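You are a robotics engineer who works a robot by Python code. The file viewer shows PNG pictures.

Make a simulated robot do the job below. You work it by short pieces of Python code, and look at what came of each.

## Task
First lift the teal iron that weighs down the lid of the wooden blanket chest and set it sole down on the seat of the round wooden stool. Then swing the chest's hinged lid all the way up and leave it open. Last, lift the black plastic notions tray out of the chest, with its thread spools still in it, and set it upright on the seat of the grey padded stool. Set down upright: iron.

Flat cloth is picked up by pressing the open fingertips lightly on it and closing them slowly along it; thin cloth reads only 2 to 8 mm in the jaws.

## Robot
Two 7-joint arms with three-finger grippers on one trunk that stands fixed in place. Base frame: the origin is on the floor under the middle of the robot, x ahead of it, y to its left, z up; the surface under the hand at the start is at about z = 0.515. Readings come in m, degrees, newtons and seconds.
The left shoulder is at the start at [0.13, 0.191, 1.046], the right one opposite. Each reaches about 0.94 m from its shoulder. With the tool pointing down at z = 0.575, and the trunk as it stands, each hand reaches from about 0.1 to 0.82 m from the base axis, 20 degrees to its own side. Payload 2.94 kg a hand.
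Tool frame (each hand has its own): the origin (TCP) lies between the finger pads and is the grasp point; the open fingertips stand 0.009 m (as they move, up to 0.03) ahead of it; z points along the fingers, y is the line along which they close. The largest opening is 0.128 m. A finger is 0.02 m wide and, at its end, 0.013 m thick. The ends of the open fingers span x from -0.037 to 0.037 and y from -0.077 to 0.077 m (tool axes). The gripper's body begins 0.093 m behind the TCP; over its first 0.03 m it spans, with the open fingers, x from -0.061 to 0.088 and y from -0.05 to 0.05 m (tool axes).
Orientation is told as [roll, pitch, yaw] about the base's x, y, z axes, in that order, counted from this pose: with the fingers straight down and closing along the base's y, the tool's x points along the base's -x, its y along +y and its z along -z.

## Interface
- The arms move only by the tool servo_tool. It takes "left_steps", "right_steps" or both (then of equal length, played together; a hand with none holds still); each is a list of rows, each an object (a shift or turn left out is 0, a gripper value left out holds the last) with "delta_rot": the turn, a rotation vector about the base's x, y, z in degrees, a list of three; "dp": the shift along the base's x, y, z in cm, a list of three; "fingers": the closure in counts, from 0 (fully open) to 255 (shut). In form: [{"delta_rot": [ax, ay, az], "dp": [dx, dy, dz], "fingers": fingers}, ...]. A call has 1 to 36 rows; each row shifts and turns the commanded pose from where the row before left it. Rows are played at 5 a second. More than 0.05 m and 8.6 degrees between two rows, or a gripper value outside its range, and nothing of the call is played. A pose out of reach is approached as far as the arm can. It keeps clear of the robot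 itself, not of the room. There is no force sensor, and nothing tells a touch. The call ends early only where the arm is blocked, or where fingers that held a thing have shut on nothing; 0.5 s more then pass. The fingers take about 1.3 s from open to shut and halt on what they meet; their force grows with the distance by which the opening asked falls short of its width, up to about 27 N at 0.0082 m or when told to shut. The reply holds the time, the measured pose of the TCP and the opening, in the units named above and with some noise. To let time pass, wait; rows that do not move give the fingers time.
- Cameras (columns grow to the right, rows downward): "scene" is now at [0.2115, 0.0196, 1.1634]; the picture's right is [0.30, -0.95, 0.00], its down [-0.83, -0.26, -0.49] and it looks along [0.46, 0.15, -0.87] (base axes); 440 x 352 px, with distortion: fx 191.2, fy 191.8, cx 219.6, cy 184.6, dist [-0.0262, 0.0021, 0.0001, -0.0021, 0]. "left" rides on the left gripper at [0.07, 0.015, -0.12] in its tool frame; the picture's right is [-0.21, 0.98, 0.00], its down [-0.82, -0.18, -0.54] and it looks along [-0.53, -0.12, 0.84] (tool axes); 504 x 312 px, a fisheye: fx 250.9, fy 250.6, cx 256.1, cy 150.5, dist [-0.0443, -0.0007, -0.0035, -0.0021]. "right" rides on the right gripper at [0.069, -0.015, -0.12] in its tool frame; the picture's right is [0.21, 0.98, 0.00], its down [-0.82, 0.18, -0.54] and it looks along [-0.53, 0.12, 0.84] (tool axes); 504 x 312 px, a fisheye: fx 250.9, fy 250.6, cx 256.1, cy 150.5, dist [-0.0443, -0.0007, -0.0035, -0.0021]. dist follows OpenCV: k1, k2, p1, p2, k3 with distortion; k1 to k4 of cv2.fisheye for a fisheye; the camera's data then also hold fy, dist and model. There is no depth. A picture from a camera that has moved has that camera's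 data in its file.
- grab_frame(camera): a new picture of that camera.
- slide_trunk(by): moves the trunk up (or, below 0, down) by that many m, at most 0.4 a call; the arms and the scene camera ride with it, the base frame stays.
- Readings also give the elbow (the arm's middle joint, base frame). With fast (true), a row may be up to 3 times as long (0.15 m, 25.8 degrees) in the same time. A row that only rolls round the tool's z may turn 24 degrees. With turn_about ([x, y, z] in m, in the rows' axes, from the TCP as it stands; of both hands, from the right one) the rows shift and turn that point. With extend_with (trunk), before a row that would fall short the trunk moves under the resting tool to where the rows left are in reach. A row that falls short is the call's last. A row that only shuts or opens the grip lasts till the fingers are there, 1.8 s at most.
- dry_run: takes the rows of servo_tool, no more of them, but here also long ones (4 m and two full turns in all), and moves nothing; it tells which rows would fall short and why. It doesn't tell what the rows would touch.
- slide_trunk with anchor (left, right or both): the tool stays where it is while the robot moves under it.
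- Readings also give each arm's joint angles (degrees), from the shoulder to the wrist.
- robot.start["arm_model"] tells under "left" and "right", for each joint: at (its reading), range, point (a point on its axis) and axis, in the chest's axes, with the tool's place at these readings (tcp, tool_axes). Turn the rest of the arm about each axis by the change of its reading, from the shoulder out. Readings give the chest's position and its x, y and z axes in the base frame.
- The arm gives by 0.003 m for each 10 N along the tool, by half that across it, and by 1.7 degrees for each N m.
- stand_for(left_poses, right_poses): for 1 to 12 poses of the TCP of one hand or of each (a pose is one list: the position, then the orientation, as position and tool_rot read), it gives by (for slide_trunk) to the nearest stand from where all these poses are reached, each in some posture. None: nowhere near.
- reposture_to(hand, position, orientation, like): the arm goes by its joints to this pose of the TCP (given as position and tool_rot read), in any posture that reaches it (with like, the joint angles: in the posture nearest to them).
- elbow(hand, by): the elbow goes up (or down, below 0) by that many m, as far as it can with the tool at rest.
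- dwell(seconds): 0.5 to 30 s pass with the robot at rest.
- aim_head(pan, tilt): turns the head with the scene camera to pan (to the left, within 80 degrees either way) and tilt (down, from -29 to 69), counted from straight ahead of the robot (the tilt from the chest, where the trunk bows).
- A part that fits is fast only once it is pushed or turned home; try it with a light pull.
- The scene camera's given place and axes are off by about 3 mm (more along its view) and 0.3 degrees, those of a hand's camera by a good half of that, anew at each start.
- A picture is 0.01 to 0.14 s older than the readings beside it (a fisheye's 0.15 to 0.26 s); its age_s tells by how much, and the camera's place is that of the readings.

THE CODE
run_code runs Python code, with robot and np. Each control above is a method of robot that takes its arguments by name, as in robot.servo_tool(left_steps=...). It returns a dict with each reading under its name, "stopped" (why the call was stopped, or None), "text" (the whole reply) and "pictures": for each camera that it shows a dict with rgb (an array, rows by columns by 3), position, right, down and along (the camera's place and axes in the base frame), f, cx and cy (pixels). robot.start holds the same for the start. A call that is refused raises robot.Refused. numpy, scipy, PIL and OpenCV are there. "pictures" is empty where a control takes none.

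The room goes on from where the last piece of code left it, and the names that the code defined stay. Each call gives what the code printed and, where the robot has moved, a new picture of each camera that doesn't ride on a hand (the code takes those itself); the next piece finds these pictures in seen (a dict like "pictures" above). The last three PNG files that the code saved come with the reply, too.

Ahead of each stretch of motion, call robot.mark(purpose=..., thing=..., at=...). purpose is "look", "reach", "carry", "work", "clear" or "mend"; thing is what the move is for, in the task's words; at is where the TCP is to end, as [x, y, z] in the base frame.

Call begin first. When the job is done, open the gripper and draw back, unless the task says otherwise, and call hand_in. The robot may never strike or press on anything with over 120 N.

Request:
begin()

```text
The code runs in /workdir/runs/start0.
t: 0.0
left_position: [0.5076, 0.4009, 1.0516]
left_tool_rot: [-0.1, -0.1, 0.0]
left_width: 0.1281
left_joint angles: [97.0, 104.5, -29.4, 100.5, 109.0, -115.2, 30.9]
left_elbow: [0.234, 0.5302, 1.1404]
right_position: [0.4862, -0.0282, 1.0209]
right_tool_rot: [0.1, 0.0, 0.0]
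right_width: 0.128
right_joint angles: [124.7, 55.2, -46.6, 113.0, -71.5, 115.2, -88.5]
right_elbow: [0.4646, -0.3289, 1.108]
trunk travel left (down, up): [-0.252, 0.295]
chest position: [0.0828, -0.0008, 1.0518]
chest axes: [[0.7995, -0.0002, -0.6007], [0.0002, 1.0, 0.0], [0.6007, -0.0001, 0.7995]]
head pan, tilt: [17.5, 60.9]
at 0 s; pictures: scene
```

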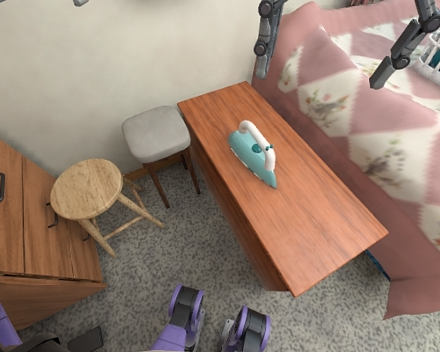

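```python
from PIL import Image
import cv2, json
print(robot.start.keys())
print(robot.start['arm_model'])
def save(p,name,s=3):
    Image.fromarray(p['rgb']).resize((p['rgb'].shape[1]*s,p['rgb'].shape[0]*s),Image.BICUBIC).save(name)
pics={}
for c in ['scene','left','right']:
    r=robot.grab_frame(camera=c)
    p=r['pictures'][c]; pics[c+'0']=p
    print({k:v for k,v in p.items() if k!='rgb'})
    save(p,c+'0.png')
```

```text
dict_keys(['stopped', 'text', 't', 'left_position', 'left_tool_rot', 'left_width', 'left_joint angles', 'left_elbow', 'right_position', 'right_tool_rot', 'right_width', 'right_joint angles', 'right_elbow', 'trunk travel left (down, up)', 'chest position', 'chest axes', 'head pan, tilt', 'pictures', 'arm_model'])
{'left': {'at': [97.0, 104.48, -29.41, 100.52, 109.0, -115.17, 30.85], 'range': [[-66.0, 170.0], [-23.0, 147.0], [-147.0, 147.0], [2.0, 144.0], [-164.0, 164.0], [-115.0, 115.0], [-172.0, 172.0]], 'point': [[0.02, 0.1256, 0.0], [0.0414, 0.1914, 0.0231], [0.0465, 0.2955, 0.0559], [0.0704, 0.5289, 0.16], [0.1133, 0.5066, 0.2609], [0.1969, 0.4005, 0.4453], [0.2299, 0.4005, 0.4013]], 'axis': [[0.0, -0.9553, -0.2955], [-0.1219, -0.2933, 0.9482], [-0.047, -0.9526, -0.3007], [0.9235, 0.0733, -0.3765], [-0.3656, 0.4643, -0.8067], [-0.4101, -0.8584, -0.3082], [-0.6007, -0.0001, 0.7995]], 'slides': [False, False, False, False, False, False, False], 'tcp': [0.3399, 0.4005, 0.255], 'tool_axes': [[-0.7995, 0.0002, -0.6007], [0.0001, 1.0, 0.0002], [0.6007, 0.0001, -0.7995]]}, 'right': {'at': [124.69, 55.19, -46.64, 113.05, -71.46, 115.16, -88.47], 'range': [[-66.0, 170.0], [-23.0, 147.0], [-147.0, 147.0], [2.0, 144.0], [-164.0, 164.0], [-115.0, 115.0], [-172.0, 172.0]], 'point': [[0.02, -0.1256, 0.0], [0.0377, -0.1886, 0.0323], [0.1085, -0.2383, 0.099],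 [0.2728, -0.3298, 0.2737], [0.2617, -0.2359, 0.3338], [0.199, -0.0292, 0.4081], [0.232, -0.0292, 0.3642]], 'axis': [[0.0, -0.9553, 0.2955], [0.5692, -0.243, -0.7855], [0.6479, -0.4557, 0.6104], [-0.7614, -0.4113, 0.5011], [-0.2746, 0.9048, 0.3255], [-0.7989, -0.0263, -0.6009], [0.6011, 0.0, -0.7992]], 'slides': [False, False, False, False, False, False, False], 'tcp': [0.342, -0.0292, 0.2179], 'tool_axes': [[-0.7992, 0.0005, -0.6011], [0.0004, 1.0, 0.0003], [0.6011, 0.0, -0.7992]]}}
{'position': array([0.2115, 0.0196, 1.1634]), 'right': array([ 0.3   , -0.9539,  0.    ]), 'down': array([-0.8339, -0.2623, -0.4856]), 'along': array([ 0.4633,  0.1457, -0.8742]), 'f': 191.2, 'cx': 219.6, 'cy': 184.6, 'fy': 191.8, 'dist': array([-0.0262,  0.0021,  0.0001, -0.0021,  0.    ]), 'model': 'radial', 'age_s': 0.043}
{'position': array([0.4395, 0.4163, 1.1711]), 'right': array([2.150e-01, 9.766e-01, 5.000e-04]), 'down': array([ 0.8206, -0.181 ,  0.5419]), 'along': array([ 0.5294, -0.1161, -0.8404]), 'f': 250.9, 'cx': 256.1, 'cy': 150.5, 'fy': 250.6, 'dist': array([-0.0443, -0.0007, -0.0035, -0.0021]), 'model': 'fisheye', 'age_s': 0.214}
{'position': array([ 0.4179, -0.0441,  1.1405]), 'right': array([-2.137e-01,  9.769e-01,  7.000e-04]), 'down': array([0.8214, 0.1793, 0.5414]), 'along': array([ 0.5287,  0.1163, -0.8408]), 'f': 250.9, 'cx': 256.1, 'cy': 150.5, 'fy': 250.6, 'dist': array([-0.0443, -0.0007, -0.0035, -0.0021]), 'model': 'fisheye', 'age_s': 0.188}
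at 0 s; pictures: scene0.png, left0.png, right0.png
```

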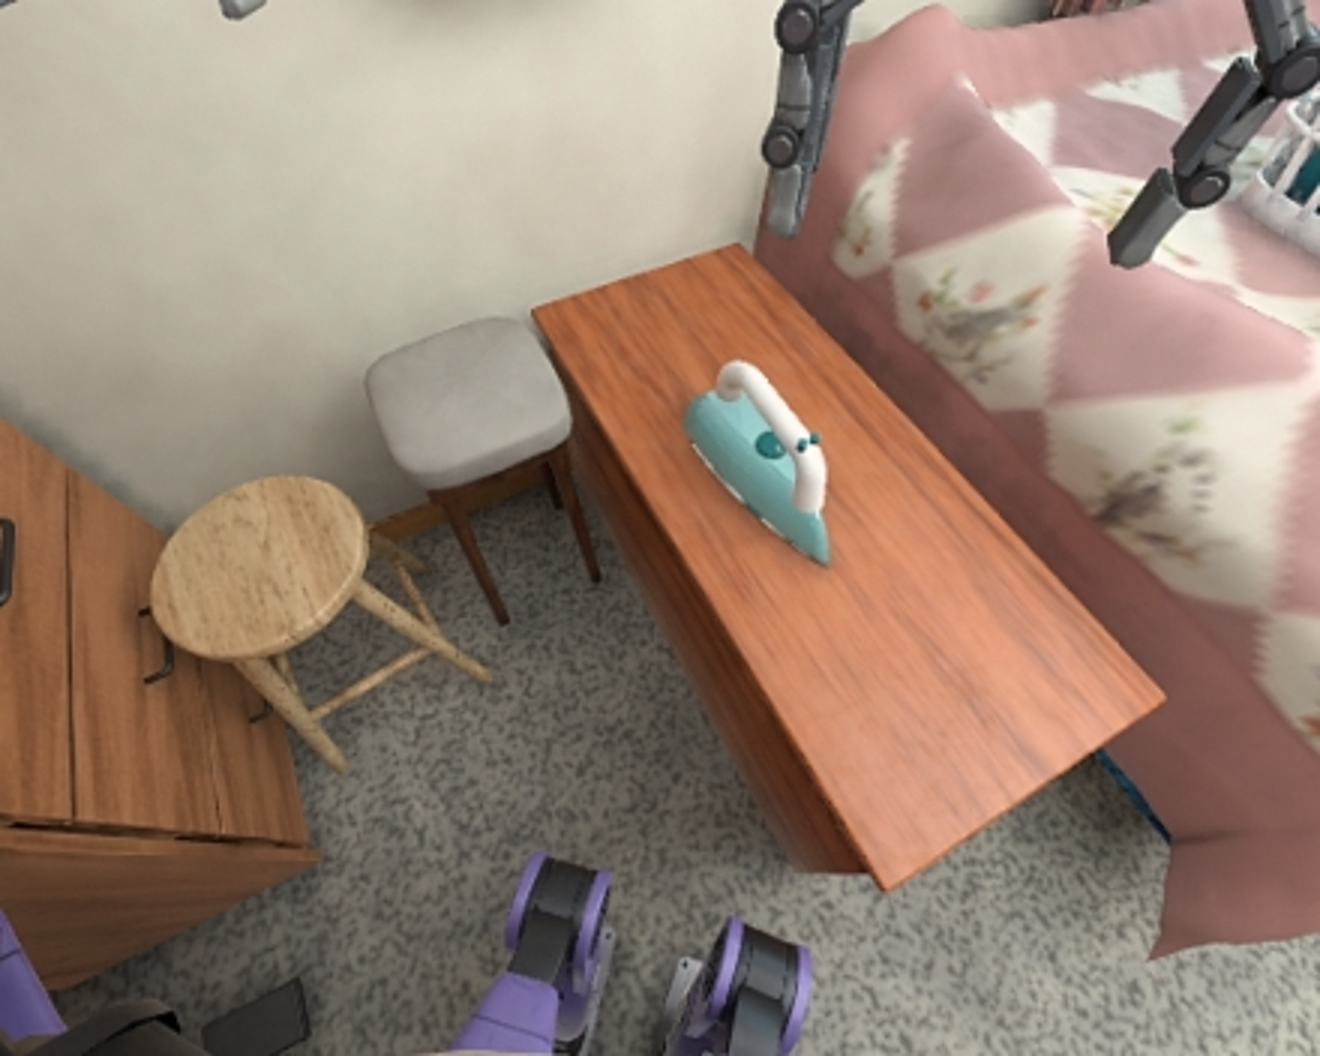

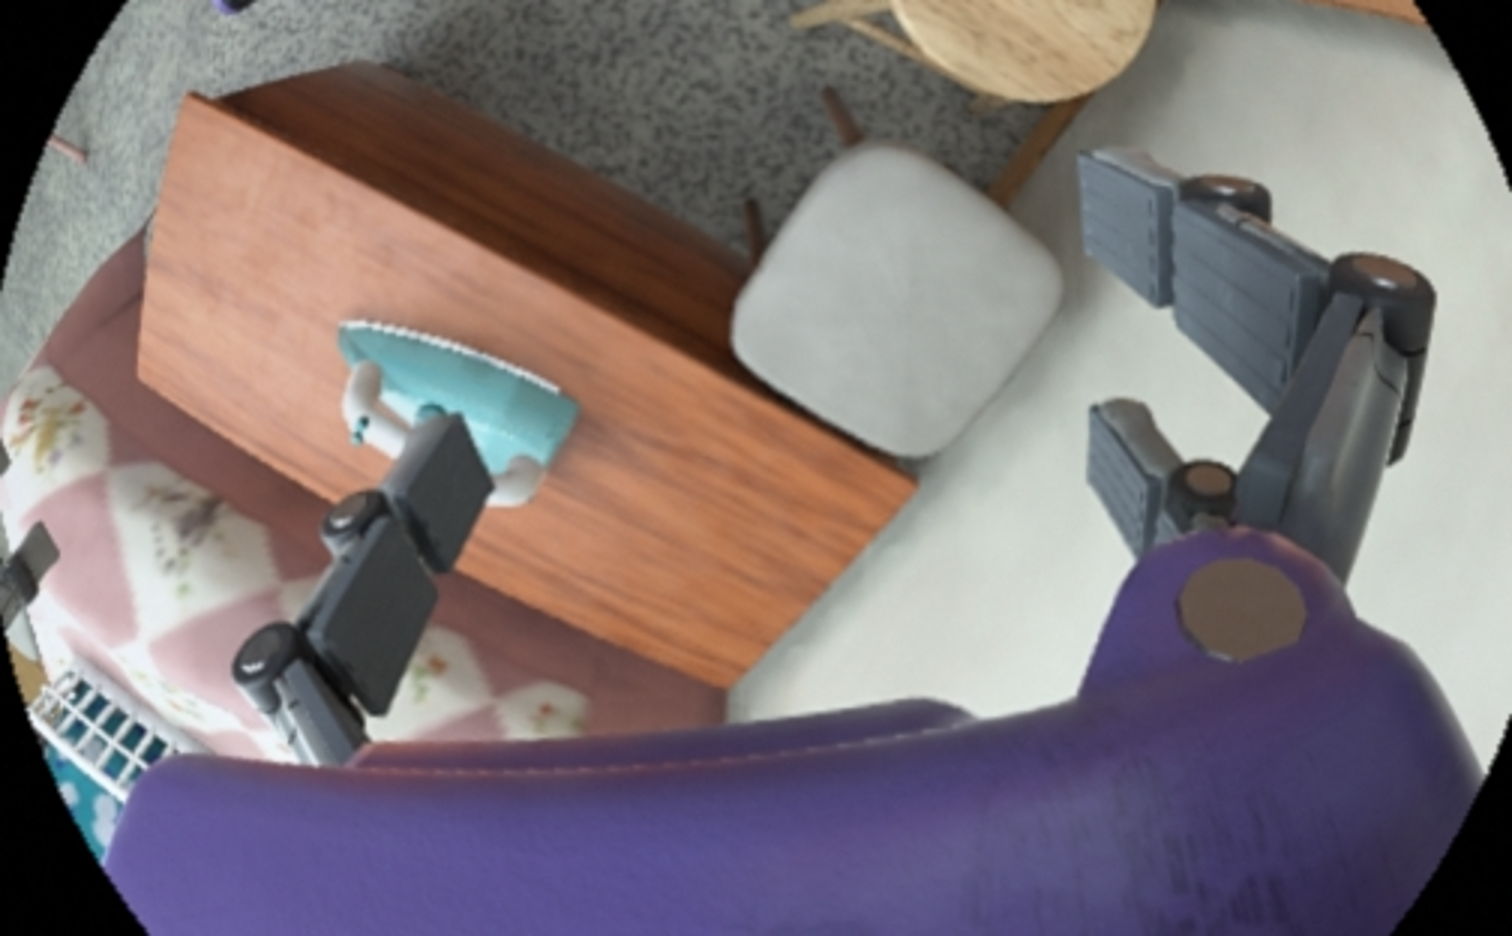

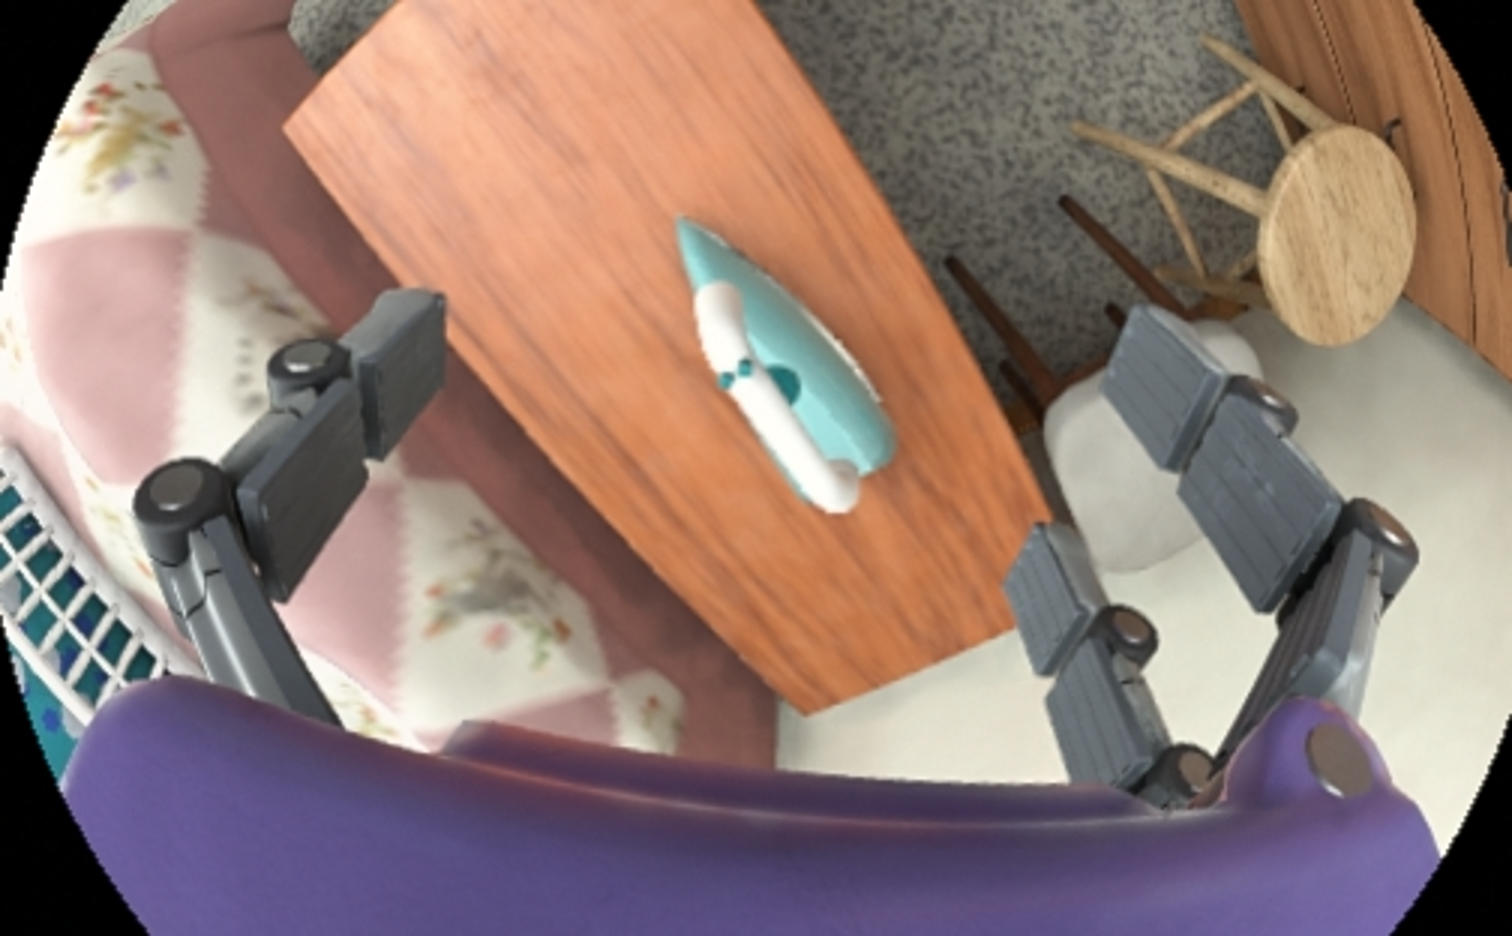

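```python
from scipy.spatial.transform import Rotation as Rot
def K(p): return np.array([[p['f'],0,p['cx']],[0,p['fy'],p['cy']],[0,0,1.]])
def RC(p): return np.stack([p['right'],p['down'],p['along']],1)
def ray(p,uv,s=1):
    uv=(np.array(uv,float)+0.5)/s-0.5
    pt=uv.reshape(1,1,2)
    if p['model']=='fisheye': n=cv2.fisheye.undistortPoints(pt,K(p),np.array(p['dist'],float))
    else: n=cv2.undistortPointsIter(pt,K(p),np.array(p['dist'],float),None,None,(3,100,1e-9))
    d=RC(p)@np.array([n[0,0,0],n[0,0,1],1]); return np.array(p['position']),d/np.linalg.norm(d)
def proj(p,X,s=1):
    X=np.atleast_2d(np.array(X,float)); c=(X-p['position'])@RC(p)
    if p['model']=='fisheye':
        r=np.hypot(c[:,0],c[:,1]); th=np.arctan2(r,c[:,2]); k=p['dist']
        td=th*(1+k[0]*th**2+k[1]*th**4+k[2]*th**6+k[3]*th**8)
        uv=np.stack([p['f']*td*c[:,0]/r+p['cx'],p['fy']*td*c[:,1]/r+p['cy']],1)
    else: uv=cv2.projectPoints(c.reshape(-1,1,3),np.zeros(3),np.zeros(3),K(p),np.array(p['dist'],float))[0][:,0]
    return (uv+0.5)*s-0.5
def onz(p,uv,z,s=1):
    o,d=ray(p,uv,s); return o+d*(z-o[2])/d[2]
def tri(obs,s=1):
    A=np.zeros((3,3));b=np.zeros(3);rs=[]
    for p,uv in obs:
        o,d=ray(p,uv,s);M=np.eye(3)-np.outer(d,d);A+=M;b+=M@o;rs.append((o,M))
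    X=np.linalg.solve(A,b); return X.round(4),[round(float(np.linalg.norm(M@(X-o))),4) for o,M in rs]
def crop(p,box,name,s=8,grid=10):
    x0,y0,x1,y1=box
    im=Image.fromarray(p['rgb'][y0:y1,x0:x1]).resize(((x1-x0)*s,(y1-y0)*s),Image.BICUBIC)
    a=np.array(im)
    for x in range((x0//grid+1)*grid,x1,grid):
        X=int((x-x0+.5)*s); cv2.line(a,(X,0),(X,8),(255,255,0),1); cv2.putText(a,str(x),(X-12,20),0,0.4,(255,255,0),1)
    for y in range((y0//grid+1)*grid,y1,grid):
        Y=int((y-y0+.5)*s); cv2.line(a,(0,Y),(8,Y),(255,255,0),1); cv2.putText(a,str(y),(10,Y+4),0,0.4,(255,255,0),1)
    Image.fromarray(a).save(name)
S,L,R=pics['scene0'],pics['left0'],pics['right0']
print('lid FL',tri([(S,(531,312)),(L,(918,487))],3))
print('lid FR',tri([(S,(886,891)),(L,(190,93))],3))
print('lid BL',tri([(S,(738,243)),(L,(727,688)),(R,(806,716))],3))
print('lid BR',tri([(S,(1166,698)),(L,(137,376)),(R,(283,127))],3))
print('iron tip',tri([(S,(828,565)),(L,(340,328)),(R,(680,218))],3))
print('iron button',tri([(S,(802,445)),(L,(364,421)),(R,(744,367))],3))
print('iron button2',tri([(S,(815,439)),(L,(357,438)),(R,(727,381))],3))
print('dial',tri([(S,(769,444)),(R,(783,384))],3))
crop(S,(210,105,300,200),'a.png',12)
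crop(L,(95,95,210,180),'b.png',10)
crop(R,(210,60,315,185),'c.png',9)
```

```text
lid FL (array([0.928 , 0.4724, 0.5223]), [0.002, 0.002])
lid FR (array([ 0.2617, -0.2052,  0.4955]), [0.0013, 0.0013])
lid BL (array([1.2186, 0.1846, 0.5173]), [0.0068, 0.0047, 0.0033])
lid BR (array([ 0.5509, -0.495 ,  0.5087]), [0.0031, 0.0026, 0.0021])
iron tip (array([ 0.5947, -0.081 ,  0.5277]), [0.0028, 0.0015, 0.0037])
iron button (array([ 0.6588, -0.0076,  0.6533]), [0.0062, 0.0048, 0.0033])
iron button2 (array([ 0.6695, -0.0191,  0.6586]), [0.0045, 0.0033, 0.0021])
dial (array([0.6785, 0.0266, 0.627 ]), [0.0029, 0.0029])
at 0 s; pictures: a.png, b.png, c.png
```

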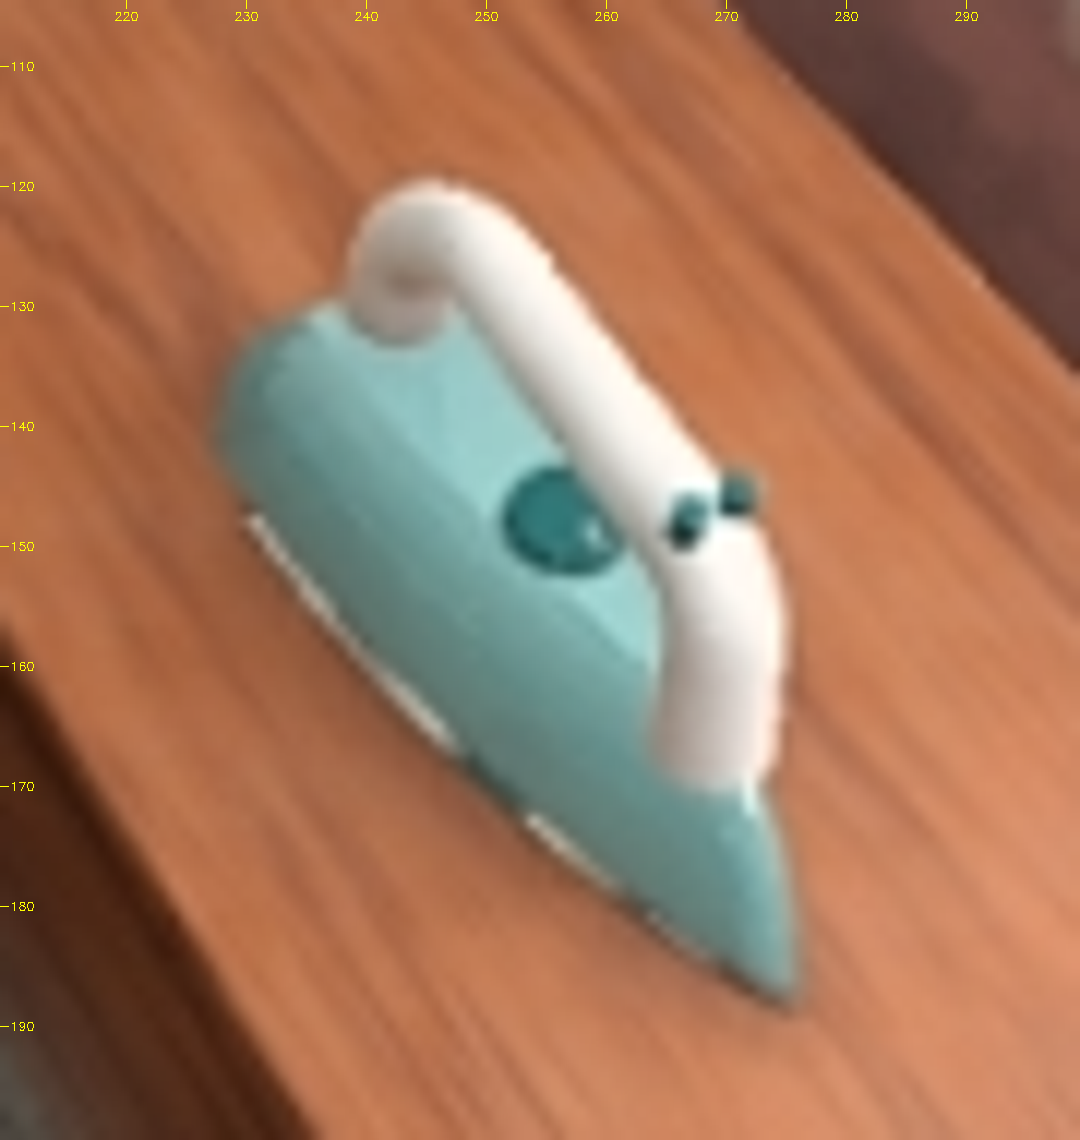

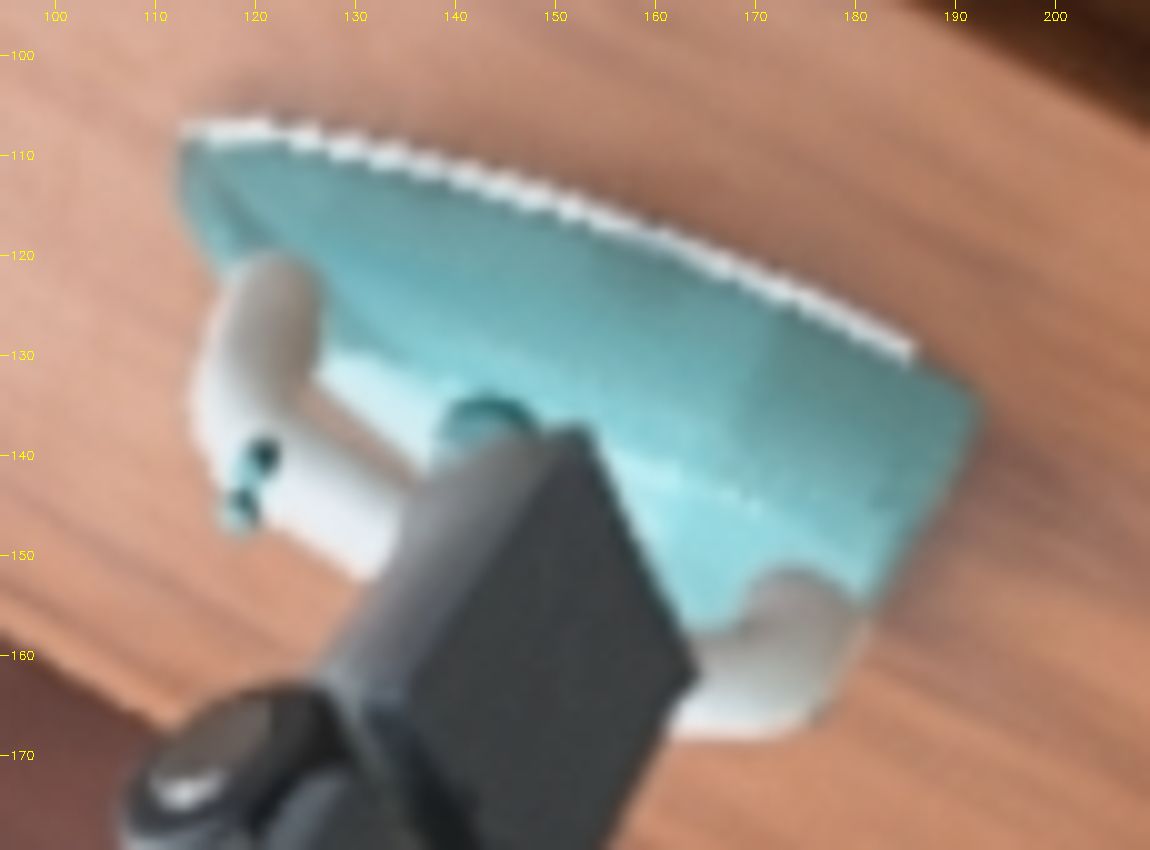

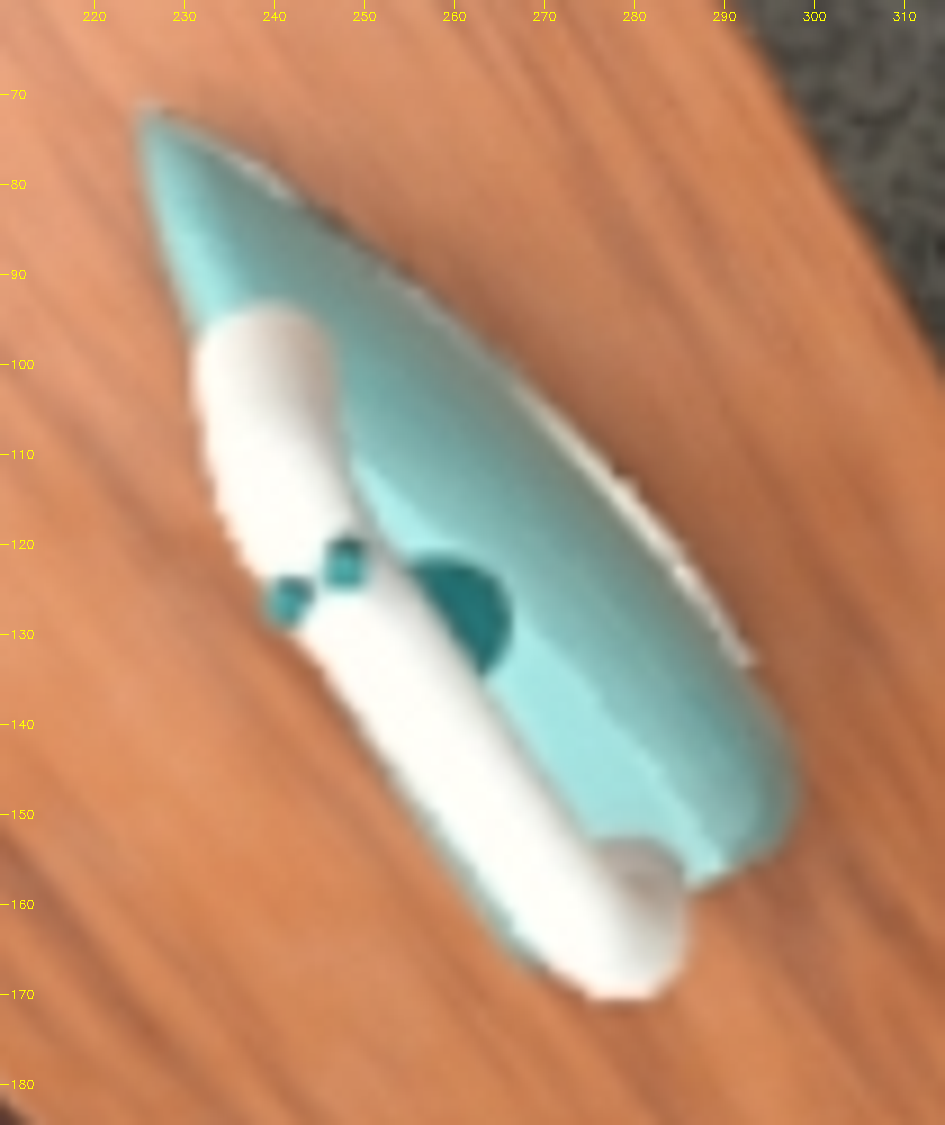

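```python
def avg(cam,n=6):
    ps=[robot.grab_frame(camera=cam)['pictures'][cam] for i in range(n)]
    p=dict(ps[-1]); p['rgb']=np.mean([q['rgb'] for q in ps],0).round().astype(np.uint8)
    for k in ['position','right','down','along']: p[k]=np.mean([q[k] for q in ps],0)
    return p
S,L,R=avg('scene'),avg('left'),avg('right')
def gam(p,g=0.55):
    q=dict(p); q['rgb']=(255*(p['rgb']/255.)**g).astype(np.uint8); return q
crop(gam(S),(225,215,335,310),'a.png',10)
crop(gam(L),(45,10,165,100),'b.png',10)
crop(gam(S),(35,85,215,265),'c.png',7)
```

```text
at 0 s; pictures: a.png, b.png, c.png
```

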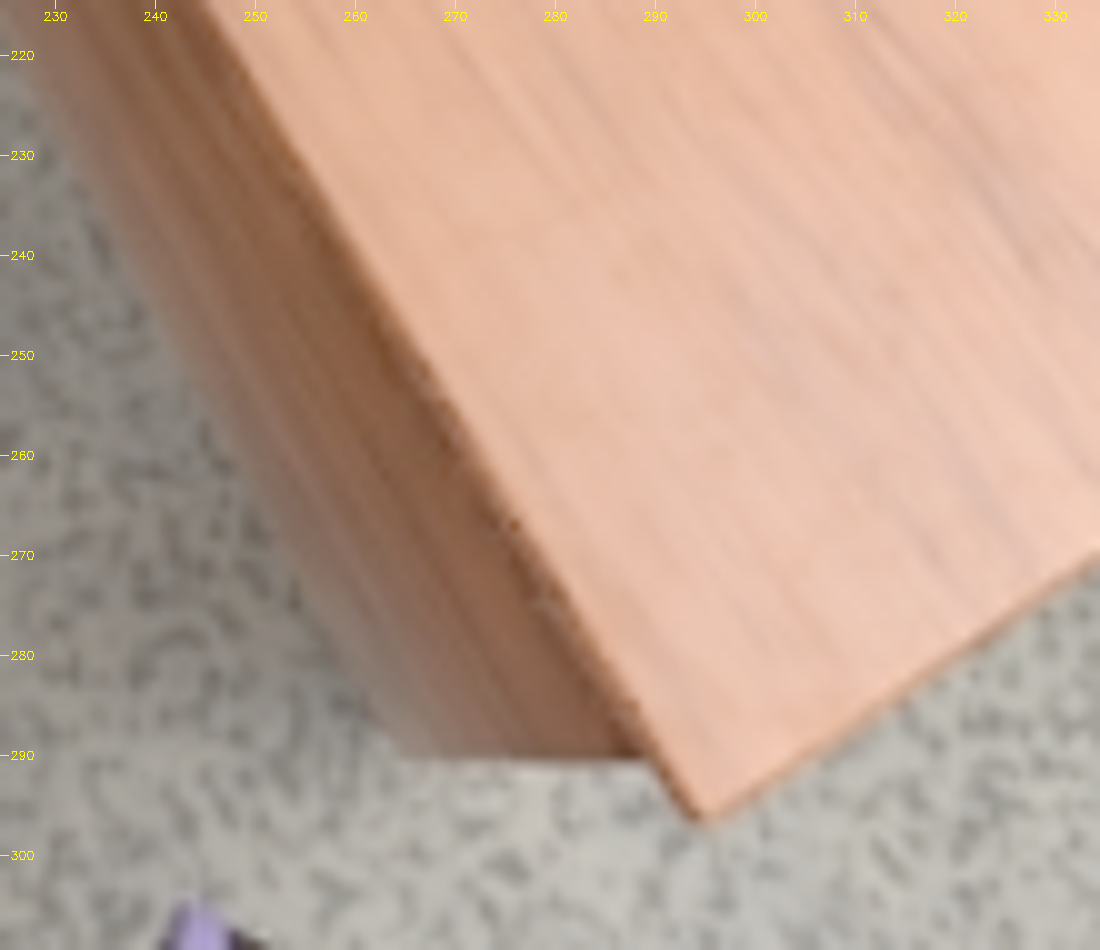

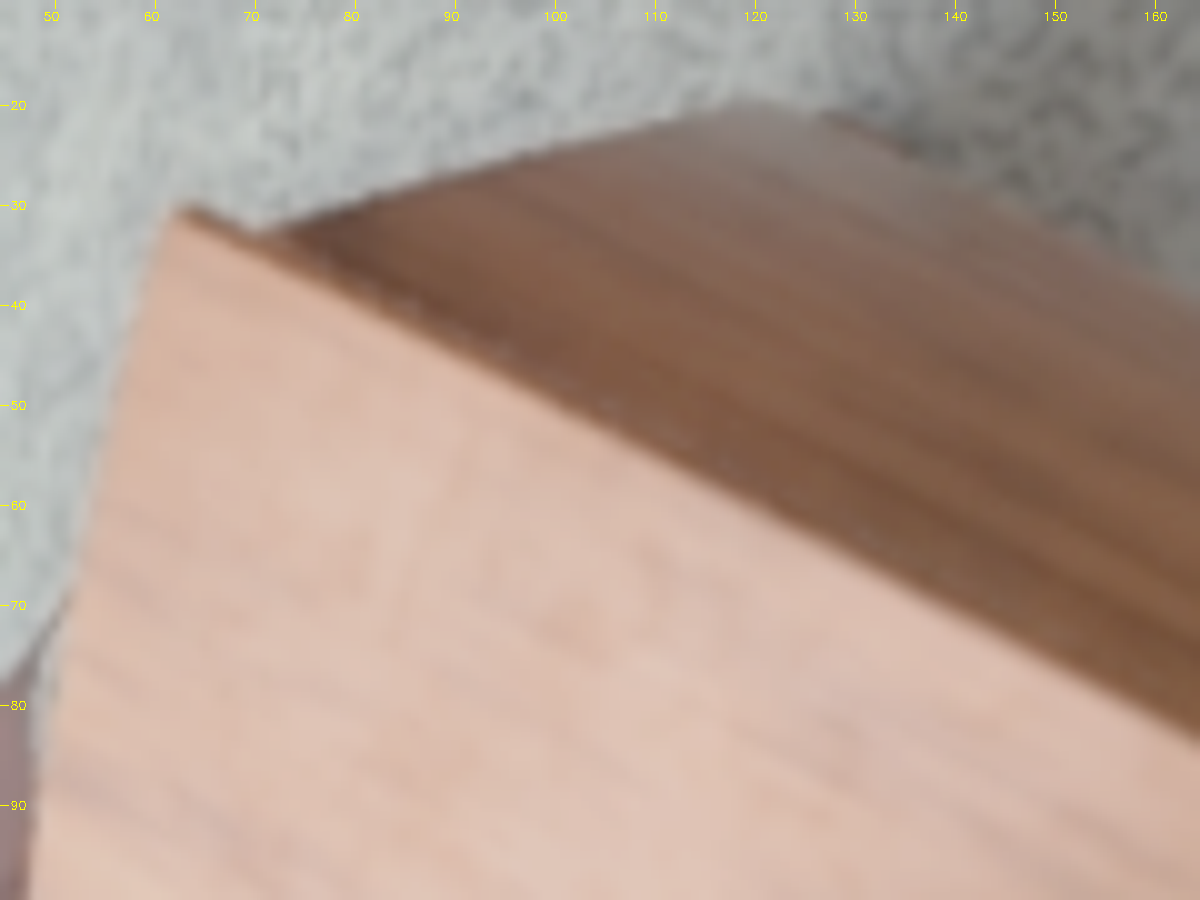

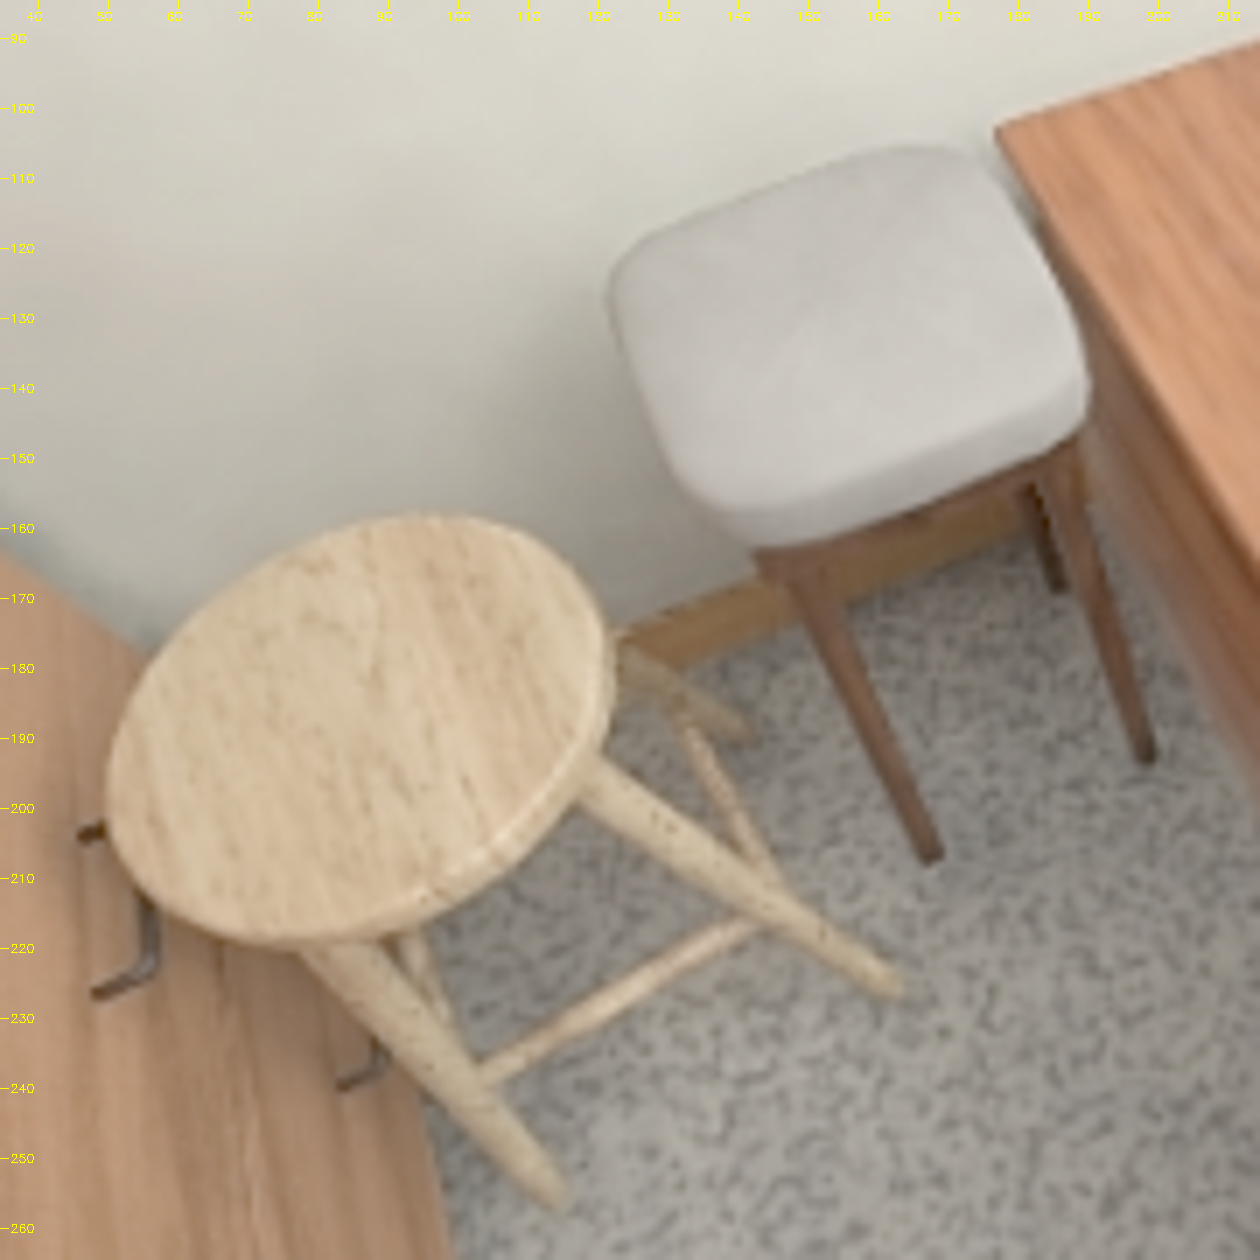

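```python
crop(gam(L,0.8),(225,0,400,180),'a.png',7)
crop(gam(R,0.8),(305,0,490,200),'b.png',6)
def multi(items,name,h=10,s=16):
    ims=[]
    for p,(u,v) in items:
        u=int(round(u));v=int(round(v))
        crop(p,(u-h,v-h,u+h,v+h),'/tmp/t.bmp',s,5); ims.append(np.array(Image.open('/tmp/t.bmp')))
    while len(ims)%4: ims.append(np.zeros_like(ims[0]))
    Image.fromarray(np.vstack([np.hstack(ims[i:i+4]) for i in range(0,len(ims),4)])).save(name)
multi([(S,(177,104)),(S,(295,297)),(S,(246,81)),(S,(388,232)),(L,(306,162)),(L,(63,31)),(L,(242,229)),(L,(46,125)),(R,(268,238)),(R,(94,42))],'c.png')
```

```text
at 0 s; pictures: a.png, b.png, c.png
```

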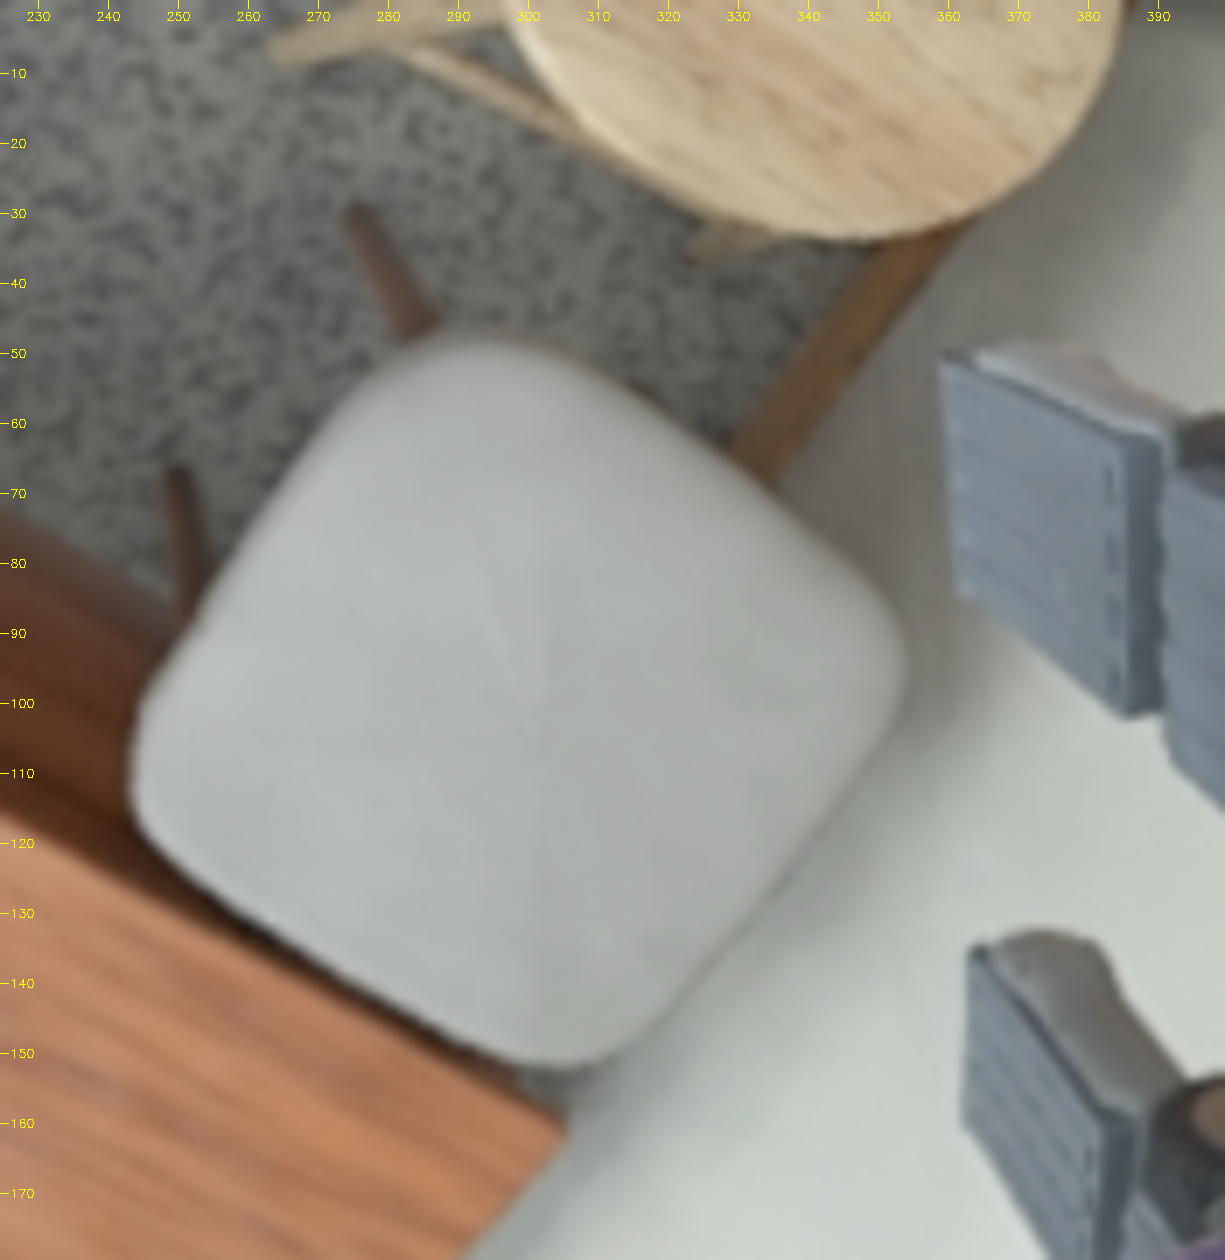

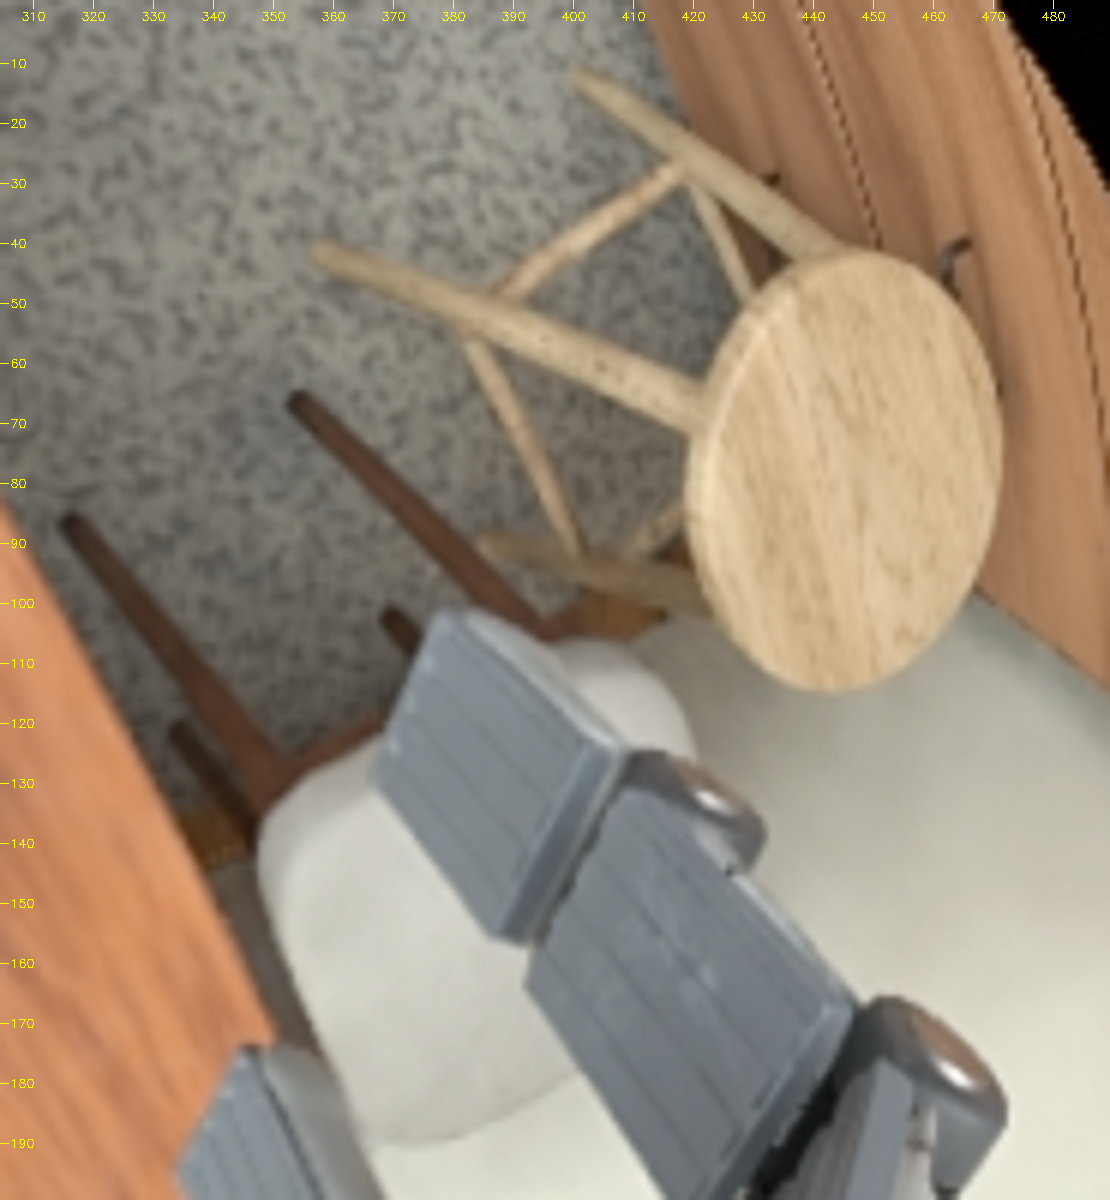

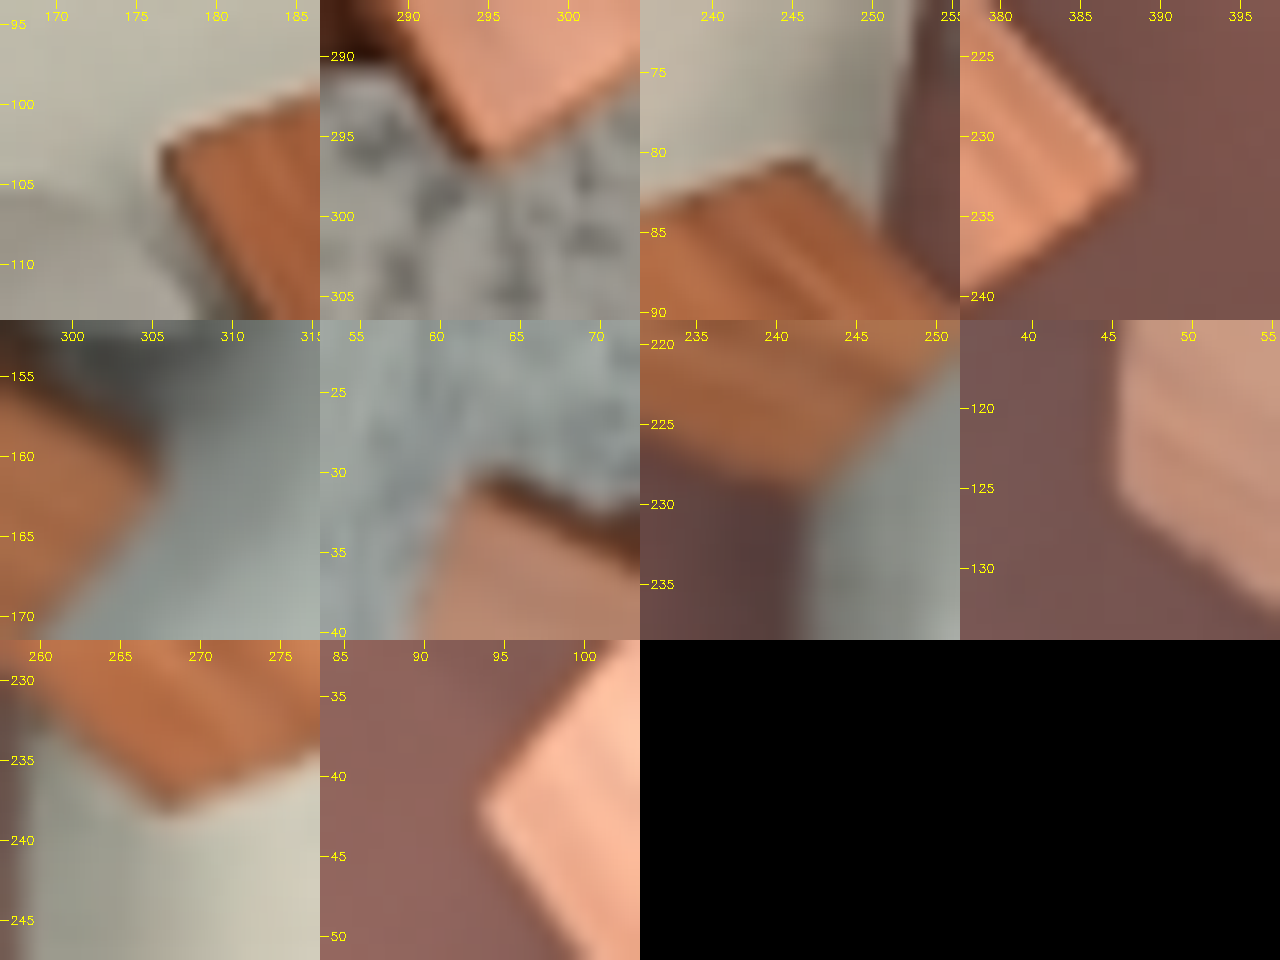

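```python
from scipy.optimize import least_squares
def corr(p,c):
    q=dict(p); M=RC(p); U,_,Vt=np.linalg.svd(M); M=U@Vt
    q['position']=p['position']+M@c[:3]; M2=M@Rot.from_rotvec(c[3:6]).as_matrix()
    q['right'],q['down'],q['along']=M2.T; return q
cams={'S':S,'L':L,'R':R}
lidobs=[('S',(1,0),(176.4,102.8)),('S',(0,0),(295.2,297.2)),('S',(1,1),(245.8,80.2)),('S',(0,1),(388.9,232.2)),
('L',(1,0),(306.2,161.6)),('L',(0,0),(62.0,30.6)),('L',(1,1),(242,229.6)),('L',(0,1),(45.2,125.5)),('R',(1,1),(268,238.8)),('R',(0,1),(93.3,42))]
free={'b1':[('S',(266.9,147.6)),('L',(120.6,140.6)),('R',(247.9,122.3))],
'b2':[('S',(271,145.5)),('L',(118.4,145.3)),('R',(241.5,126.5))],
'tip':[('S',(275.6,188)),('L',(112.6,108.2)),('R',(225.5,71))],
'sole':[('S',(230.3,147.2)),('L',(186,130)),('R',(293,133.5))]}
floor={'g1':[('S',(167.7,206.8)),('L',(275.5,30.3)),('R',(354.2,66.2))],
'g2':[('S',(198.4,192.7)),('L',(249.8,67.6)),('R',(316.3,86.5))],
'w1':[('S',(161.7,225.4)),('L',(265,7)),('R',(358.3,42.2))],
'c':[('S',(264.5,290.4)),('L',(119.5,19))]}
def unpack(x):
    cs={k:corr(cams[k],x[6*i:6*i+6]) for i,k in enumerate('SLR')}
    return cs
def res(x):
    cs=unpack(x); r=[]
    r+=list(x[0:3]/[.003,.003,.005])+list(x[3:6]/np.radians(.3))
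    for i in (6,12): r+=list(x[i:i+3]/.002)+list(x[i+3:i+6]/np.radians(.22))
    ox,oy,z,a,W,D=x[18:24]; u=np.array([np.cos(a),np.sin(a),0]); v=np.array([np.sin(a),-np.cos(a),0])
    r.append((z-.515)/.005)
    for c,(i,j),uv in lidobs: r+=list((proj(cs[c],np.array([ox,oy,z])+u*W*i+v*D*j)[0]-uv)/.4)
    n=24
    for k,ob in free.items():
        for c,uv in ob: r+=list((proj(cs[c],x[n:n+3])[0]-uv)/.6)
        n+=3
    for k,ob in floor.items():
        for c,uv in ob: r+=list((proj(cs[c],[x[n],x[n+1],0])[0]-uv)/.8)
        n+=2
    return np.array(r)
x0=[0]*18+[.26,-.2,.515,np.radians(45),.95,.41]
for k,ob in free.items(): x0+=list(tri([(cams[c],uv) for c,uv in ob])[0])
for k,ob in floor.items(): x0+=list(tri([(cams[c],uv) for c,uv in ob])[0][:2])
sol=least_squares(res,np.array(x0,float),x_scale=0.01); x=sol.x
np.set_printoptions(precision=4,suppress=True,linewidth=150)
print(sol.cost,sol.fun.round(1)); print(x[:18].reshape(3,6)); print(x[18:24],np.degrees(x[21])); print(x[24:36].reshape(-1,3)); print(x[36:].reshape(-1,2))
CC={'scene':x[0:6].copy(),'left':x[6:12].copy(),'right':x[12:18].copy()}
cs=unpack(x); Sc,Lc,Rc=cs['S'],cs['L'],cs['R']
O=np.array([x[18],x[19],0]); ZL=x[20]; ang=x[21]; W,D=x[22:24]
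U=np.array([np.cos(ang),np.sin(ang),0]); V=np.array([np.sin(ang),-np.cos(ang),0]); Z=np.array([0,0,1.])
def toC(P): P=np.array(P)-O; return np.array([P@U,P@V,P[2]])
def frC(u,v,z): return O+U*u+V*v+Z*z
print('body corner',toC([x[42],x[43],0]))
for P in x[24:36].reshape(-1,3): print(toC(P))
def top(p,z,cx,cy,half=0.25,n=500):
    g=np.linspace(half,-half,n); X,Y=np.meshgrid(g+cx,g+cy,indexing='ij')
    uv=proj(p,np.stack([X.ravel(),Y.ravel(),np.full(n*n,z)],1)).astype(np.float32)
    a=cv2.remap(p['rgb'],uv[:,0].reshape(n,n),uv[:,1].reshape(n,n),cv2.INTER_CUBIC)
    for t in np.arange(-2,2,0.1):
        i=int((cx+half-t)/(2*half)*(n-1))
        if 0<=i<n: cv2.line(a,(0,i),(n,i),(255,255,0),1); cv2.putText(a,'x%.1f'%t,(0,i-2),0,.4,(255,0,0),1)
        i=int((cy+half-t)/(2*half)*(n-1))
        if 0<=i<n: cv2.line(a,(i,0),(i,n),(255,255,0),1); cv2.putText(a,'y%.1f'%t,(i,12),0,.4,(255,0,0),1)
    return a
# wooden stool: top rim points
rim={'S':[(95,158),(80,161.5),(65,171),(55,182),(49.8,197),(110,161.5),(119,171)],'L':[(345,34),(365,29.7),(378,18),(384,4)],'R':[(471.5,75),(468,94),(459,108),(444,114.8),(468,57),(460,45)]}
def rr(q):
    return [np.hypot(*(onz(cs[c],uv,q[2])[:2]-q[:2]))-q[3] for c in rim for uv in rim[c]]
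s2=least_squares(rr,[.3,.6,.5,.15]); print(s2.x,s2.fun)
WS=s2.x
Image.fromarray(np.hstack([top(p,WS[2],WS[0],WS[1]) for p in (Sc,Lc,Rc)])).save('a.png')
Image.fromarray(np.vstack([np.hstack([top(p,z,.72,.52) for p in (Sc,Lc,Rc)]) for z in (.44,.48)])).save('b.png')
```

```text
26.213712215725966 [ 0.1  1.   0.9 -1.3  0.4 -0.4 -0.1  0.5 -1.2  0.1  0.1  0.1  0.   0.3  0.7 -0.1  0.2  0.6 -1.6 -0.1 -0.4 -0.2 -0.   0.4 -0.4 -0.9 -0.4 -0.1 -0.1
 -2.1 -0.5  0.7  0.2  0.  -0.5 -0.8 -0.7  0.1  0.4 -0.3  0.5 -0.1  0.8  0.1 -0.2 -0.   0.3  0.1  1.   0.2 -0.5  0.1  0.2 -0.3 -0.9 -0.   0.9  0.1
  0.1 -0.1 -0.4 -0.   0.4 -0.2 -0.1 -0.6  0.2  0.5  0.1  0.1 -0.  -0.5  0.3  0.6  0.   0.5 -0.2  0.2 -0.4  0.   0.1  2.6  2.   4.2  0.6]
[[ 0.0002  0.0029  0.0046 -0.0067  0.002  -0.0019]
 [-0.0001  0.001  -0.0024  0.0002  0.0002  0.0004]
 [ 0.0001  0.0006  0.0014 -0.0004  0.0008  0.0023]]
[ 0.2566 -0.2043  0.5071  0.7858  0.9627  0.4152] 45.02141605459889
[[ 0.658  -0.0085  0.6524]
 [ 0.6685 -0.0203  0.6564]
 [ 0.5912 -0.0835  0.5247]
 [ 0.7323  0.1336  0.5182]]
[[ 0.5584  0.4798]
 [ 0.7139  0.3241]
 [ 0.4358  0.4596]
 [ 0.2717 -0.2284]]
body corner [-0.0064  0.0277  0.    ]
[0.4222 0.1456 0.6524]
[0.4212 0.1613 0.6564]
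[0.3219 0.1513 0.5247]
[0.5753 0.0977 0.5182]
[0.4056 0.6777 0.4435 0.1469] [ 0.0001 -0.0016 -0.0049 -0.0031 -0.0022 -0.002  -0.0012  0.0013  0.0019  0.0002 -0.0004  0.0014  0.0041  0.0046  0.     -0.0003  0.0021]
at 0 s; pictures: a.png, b.png
```

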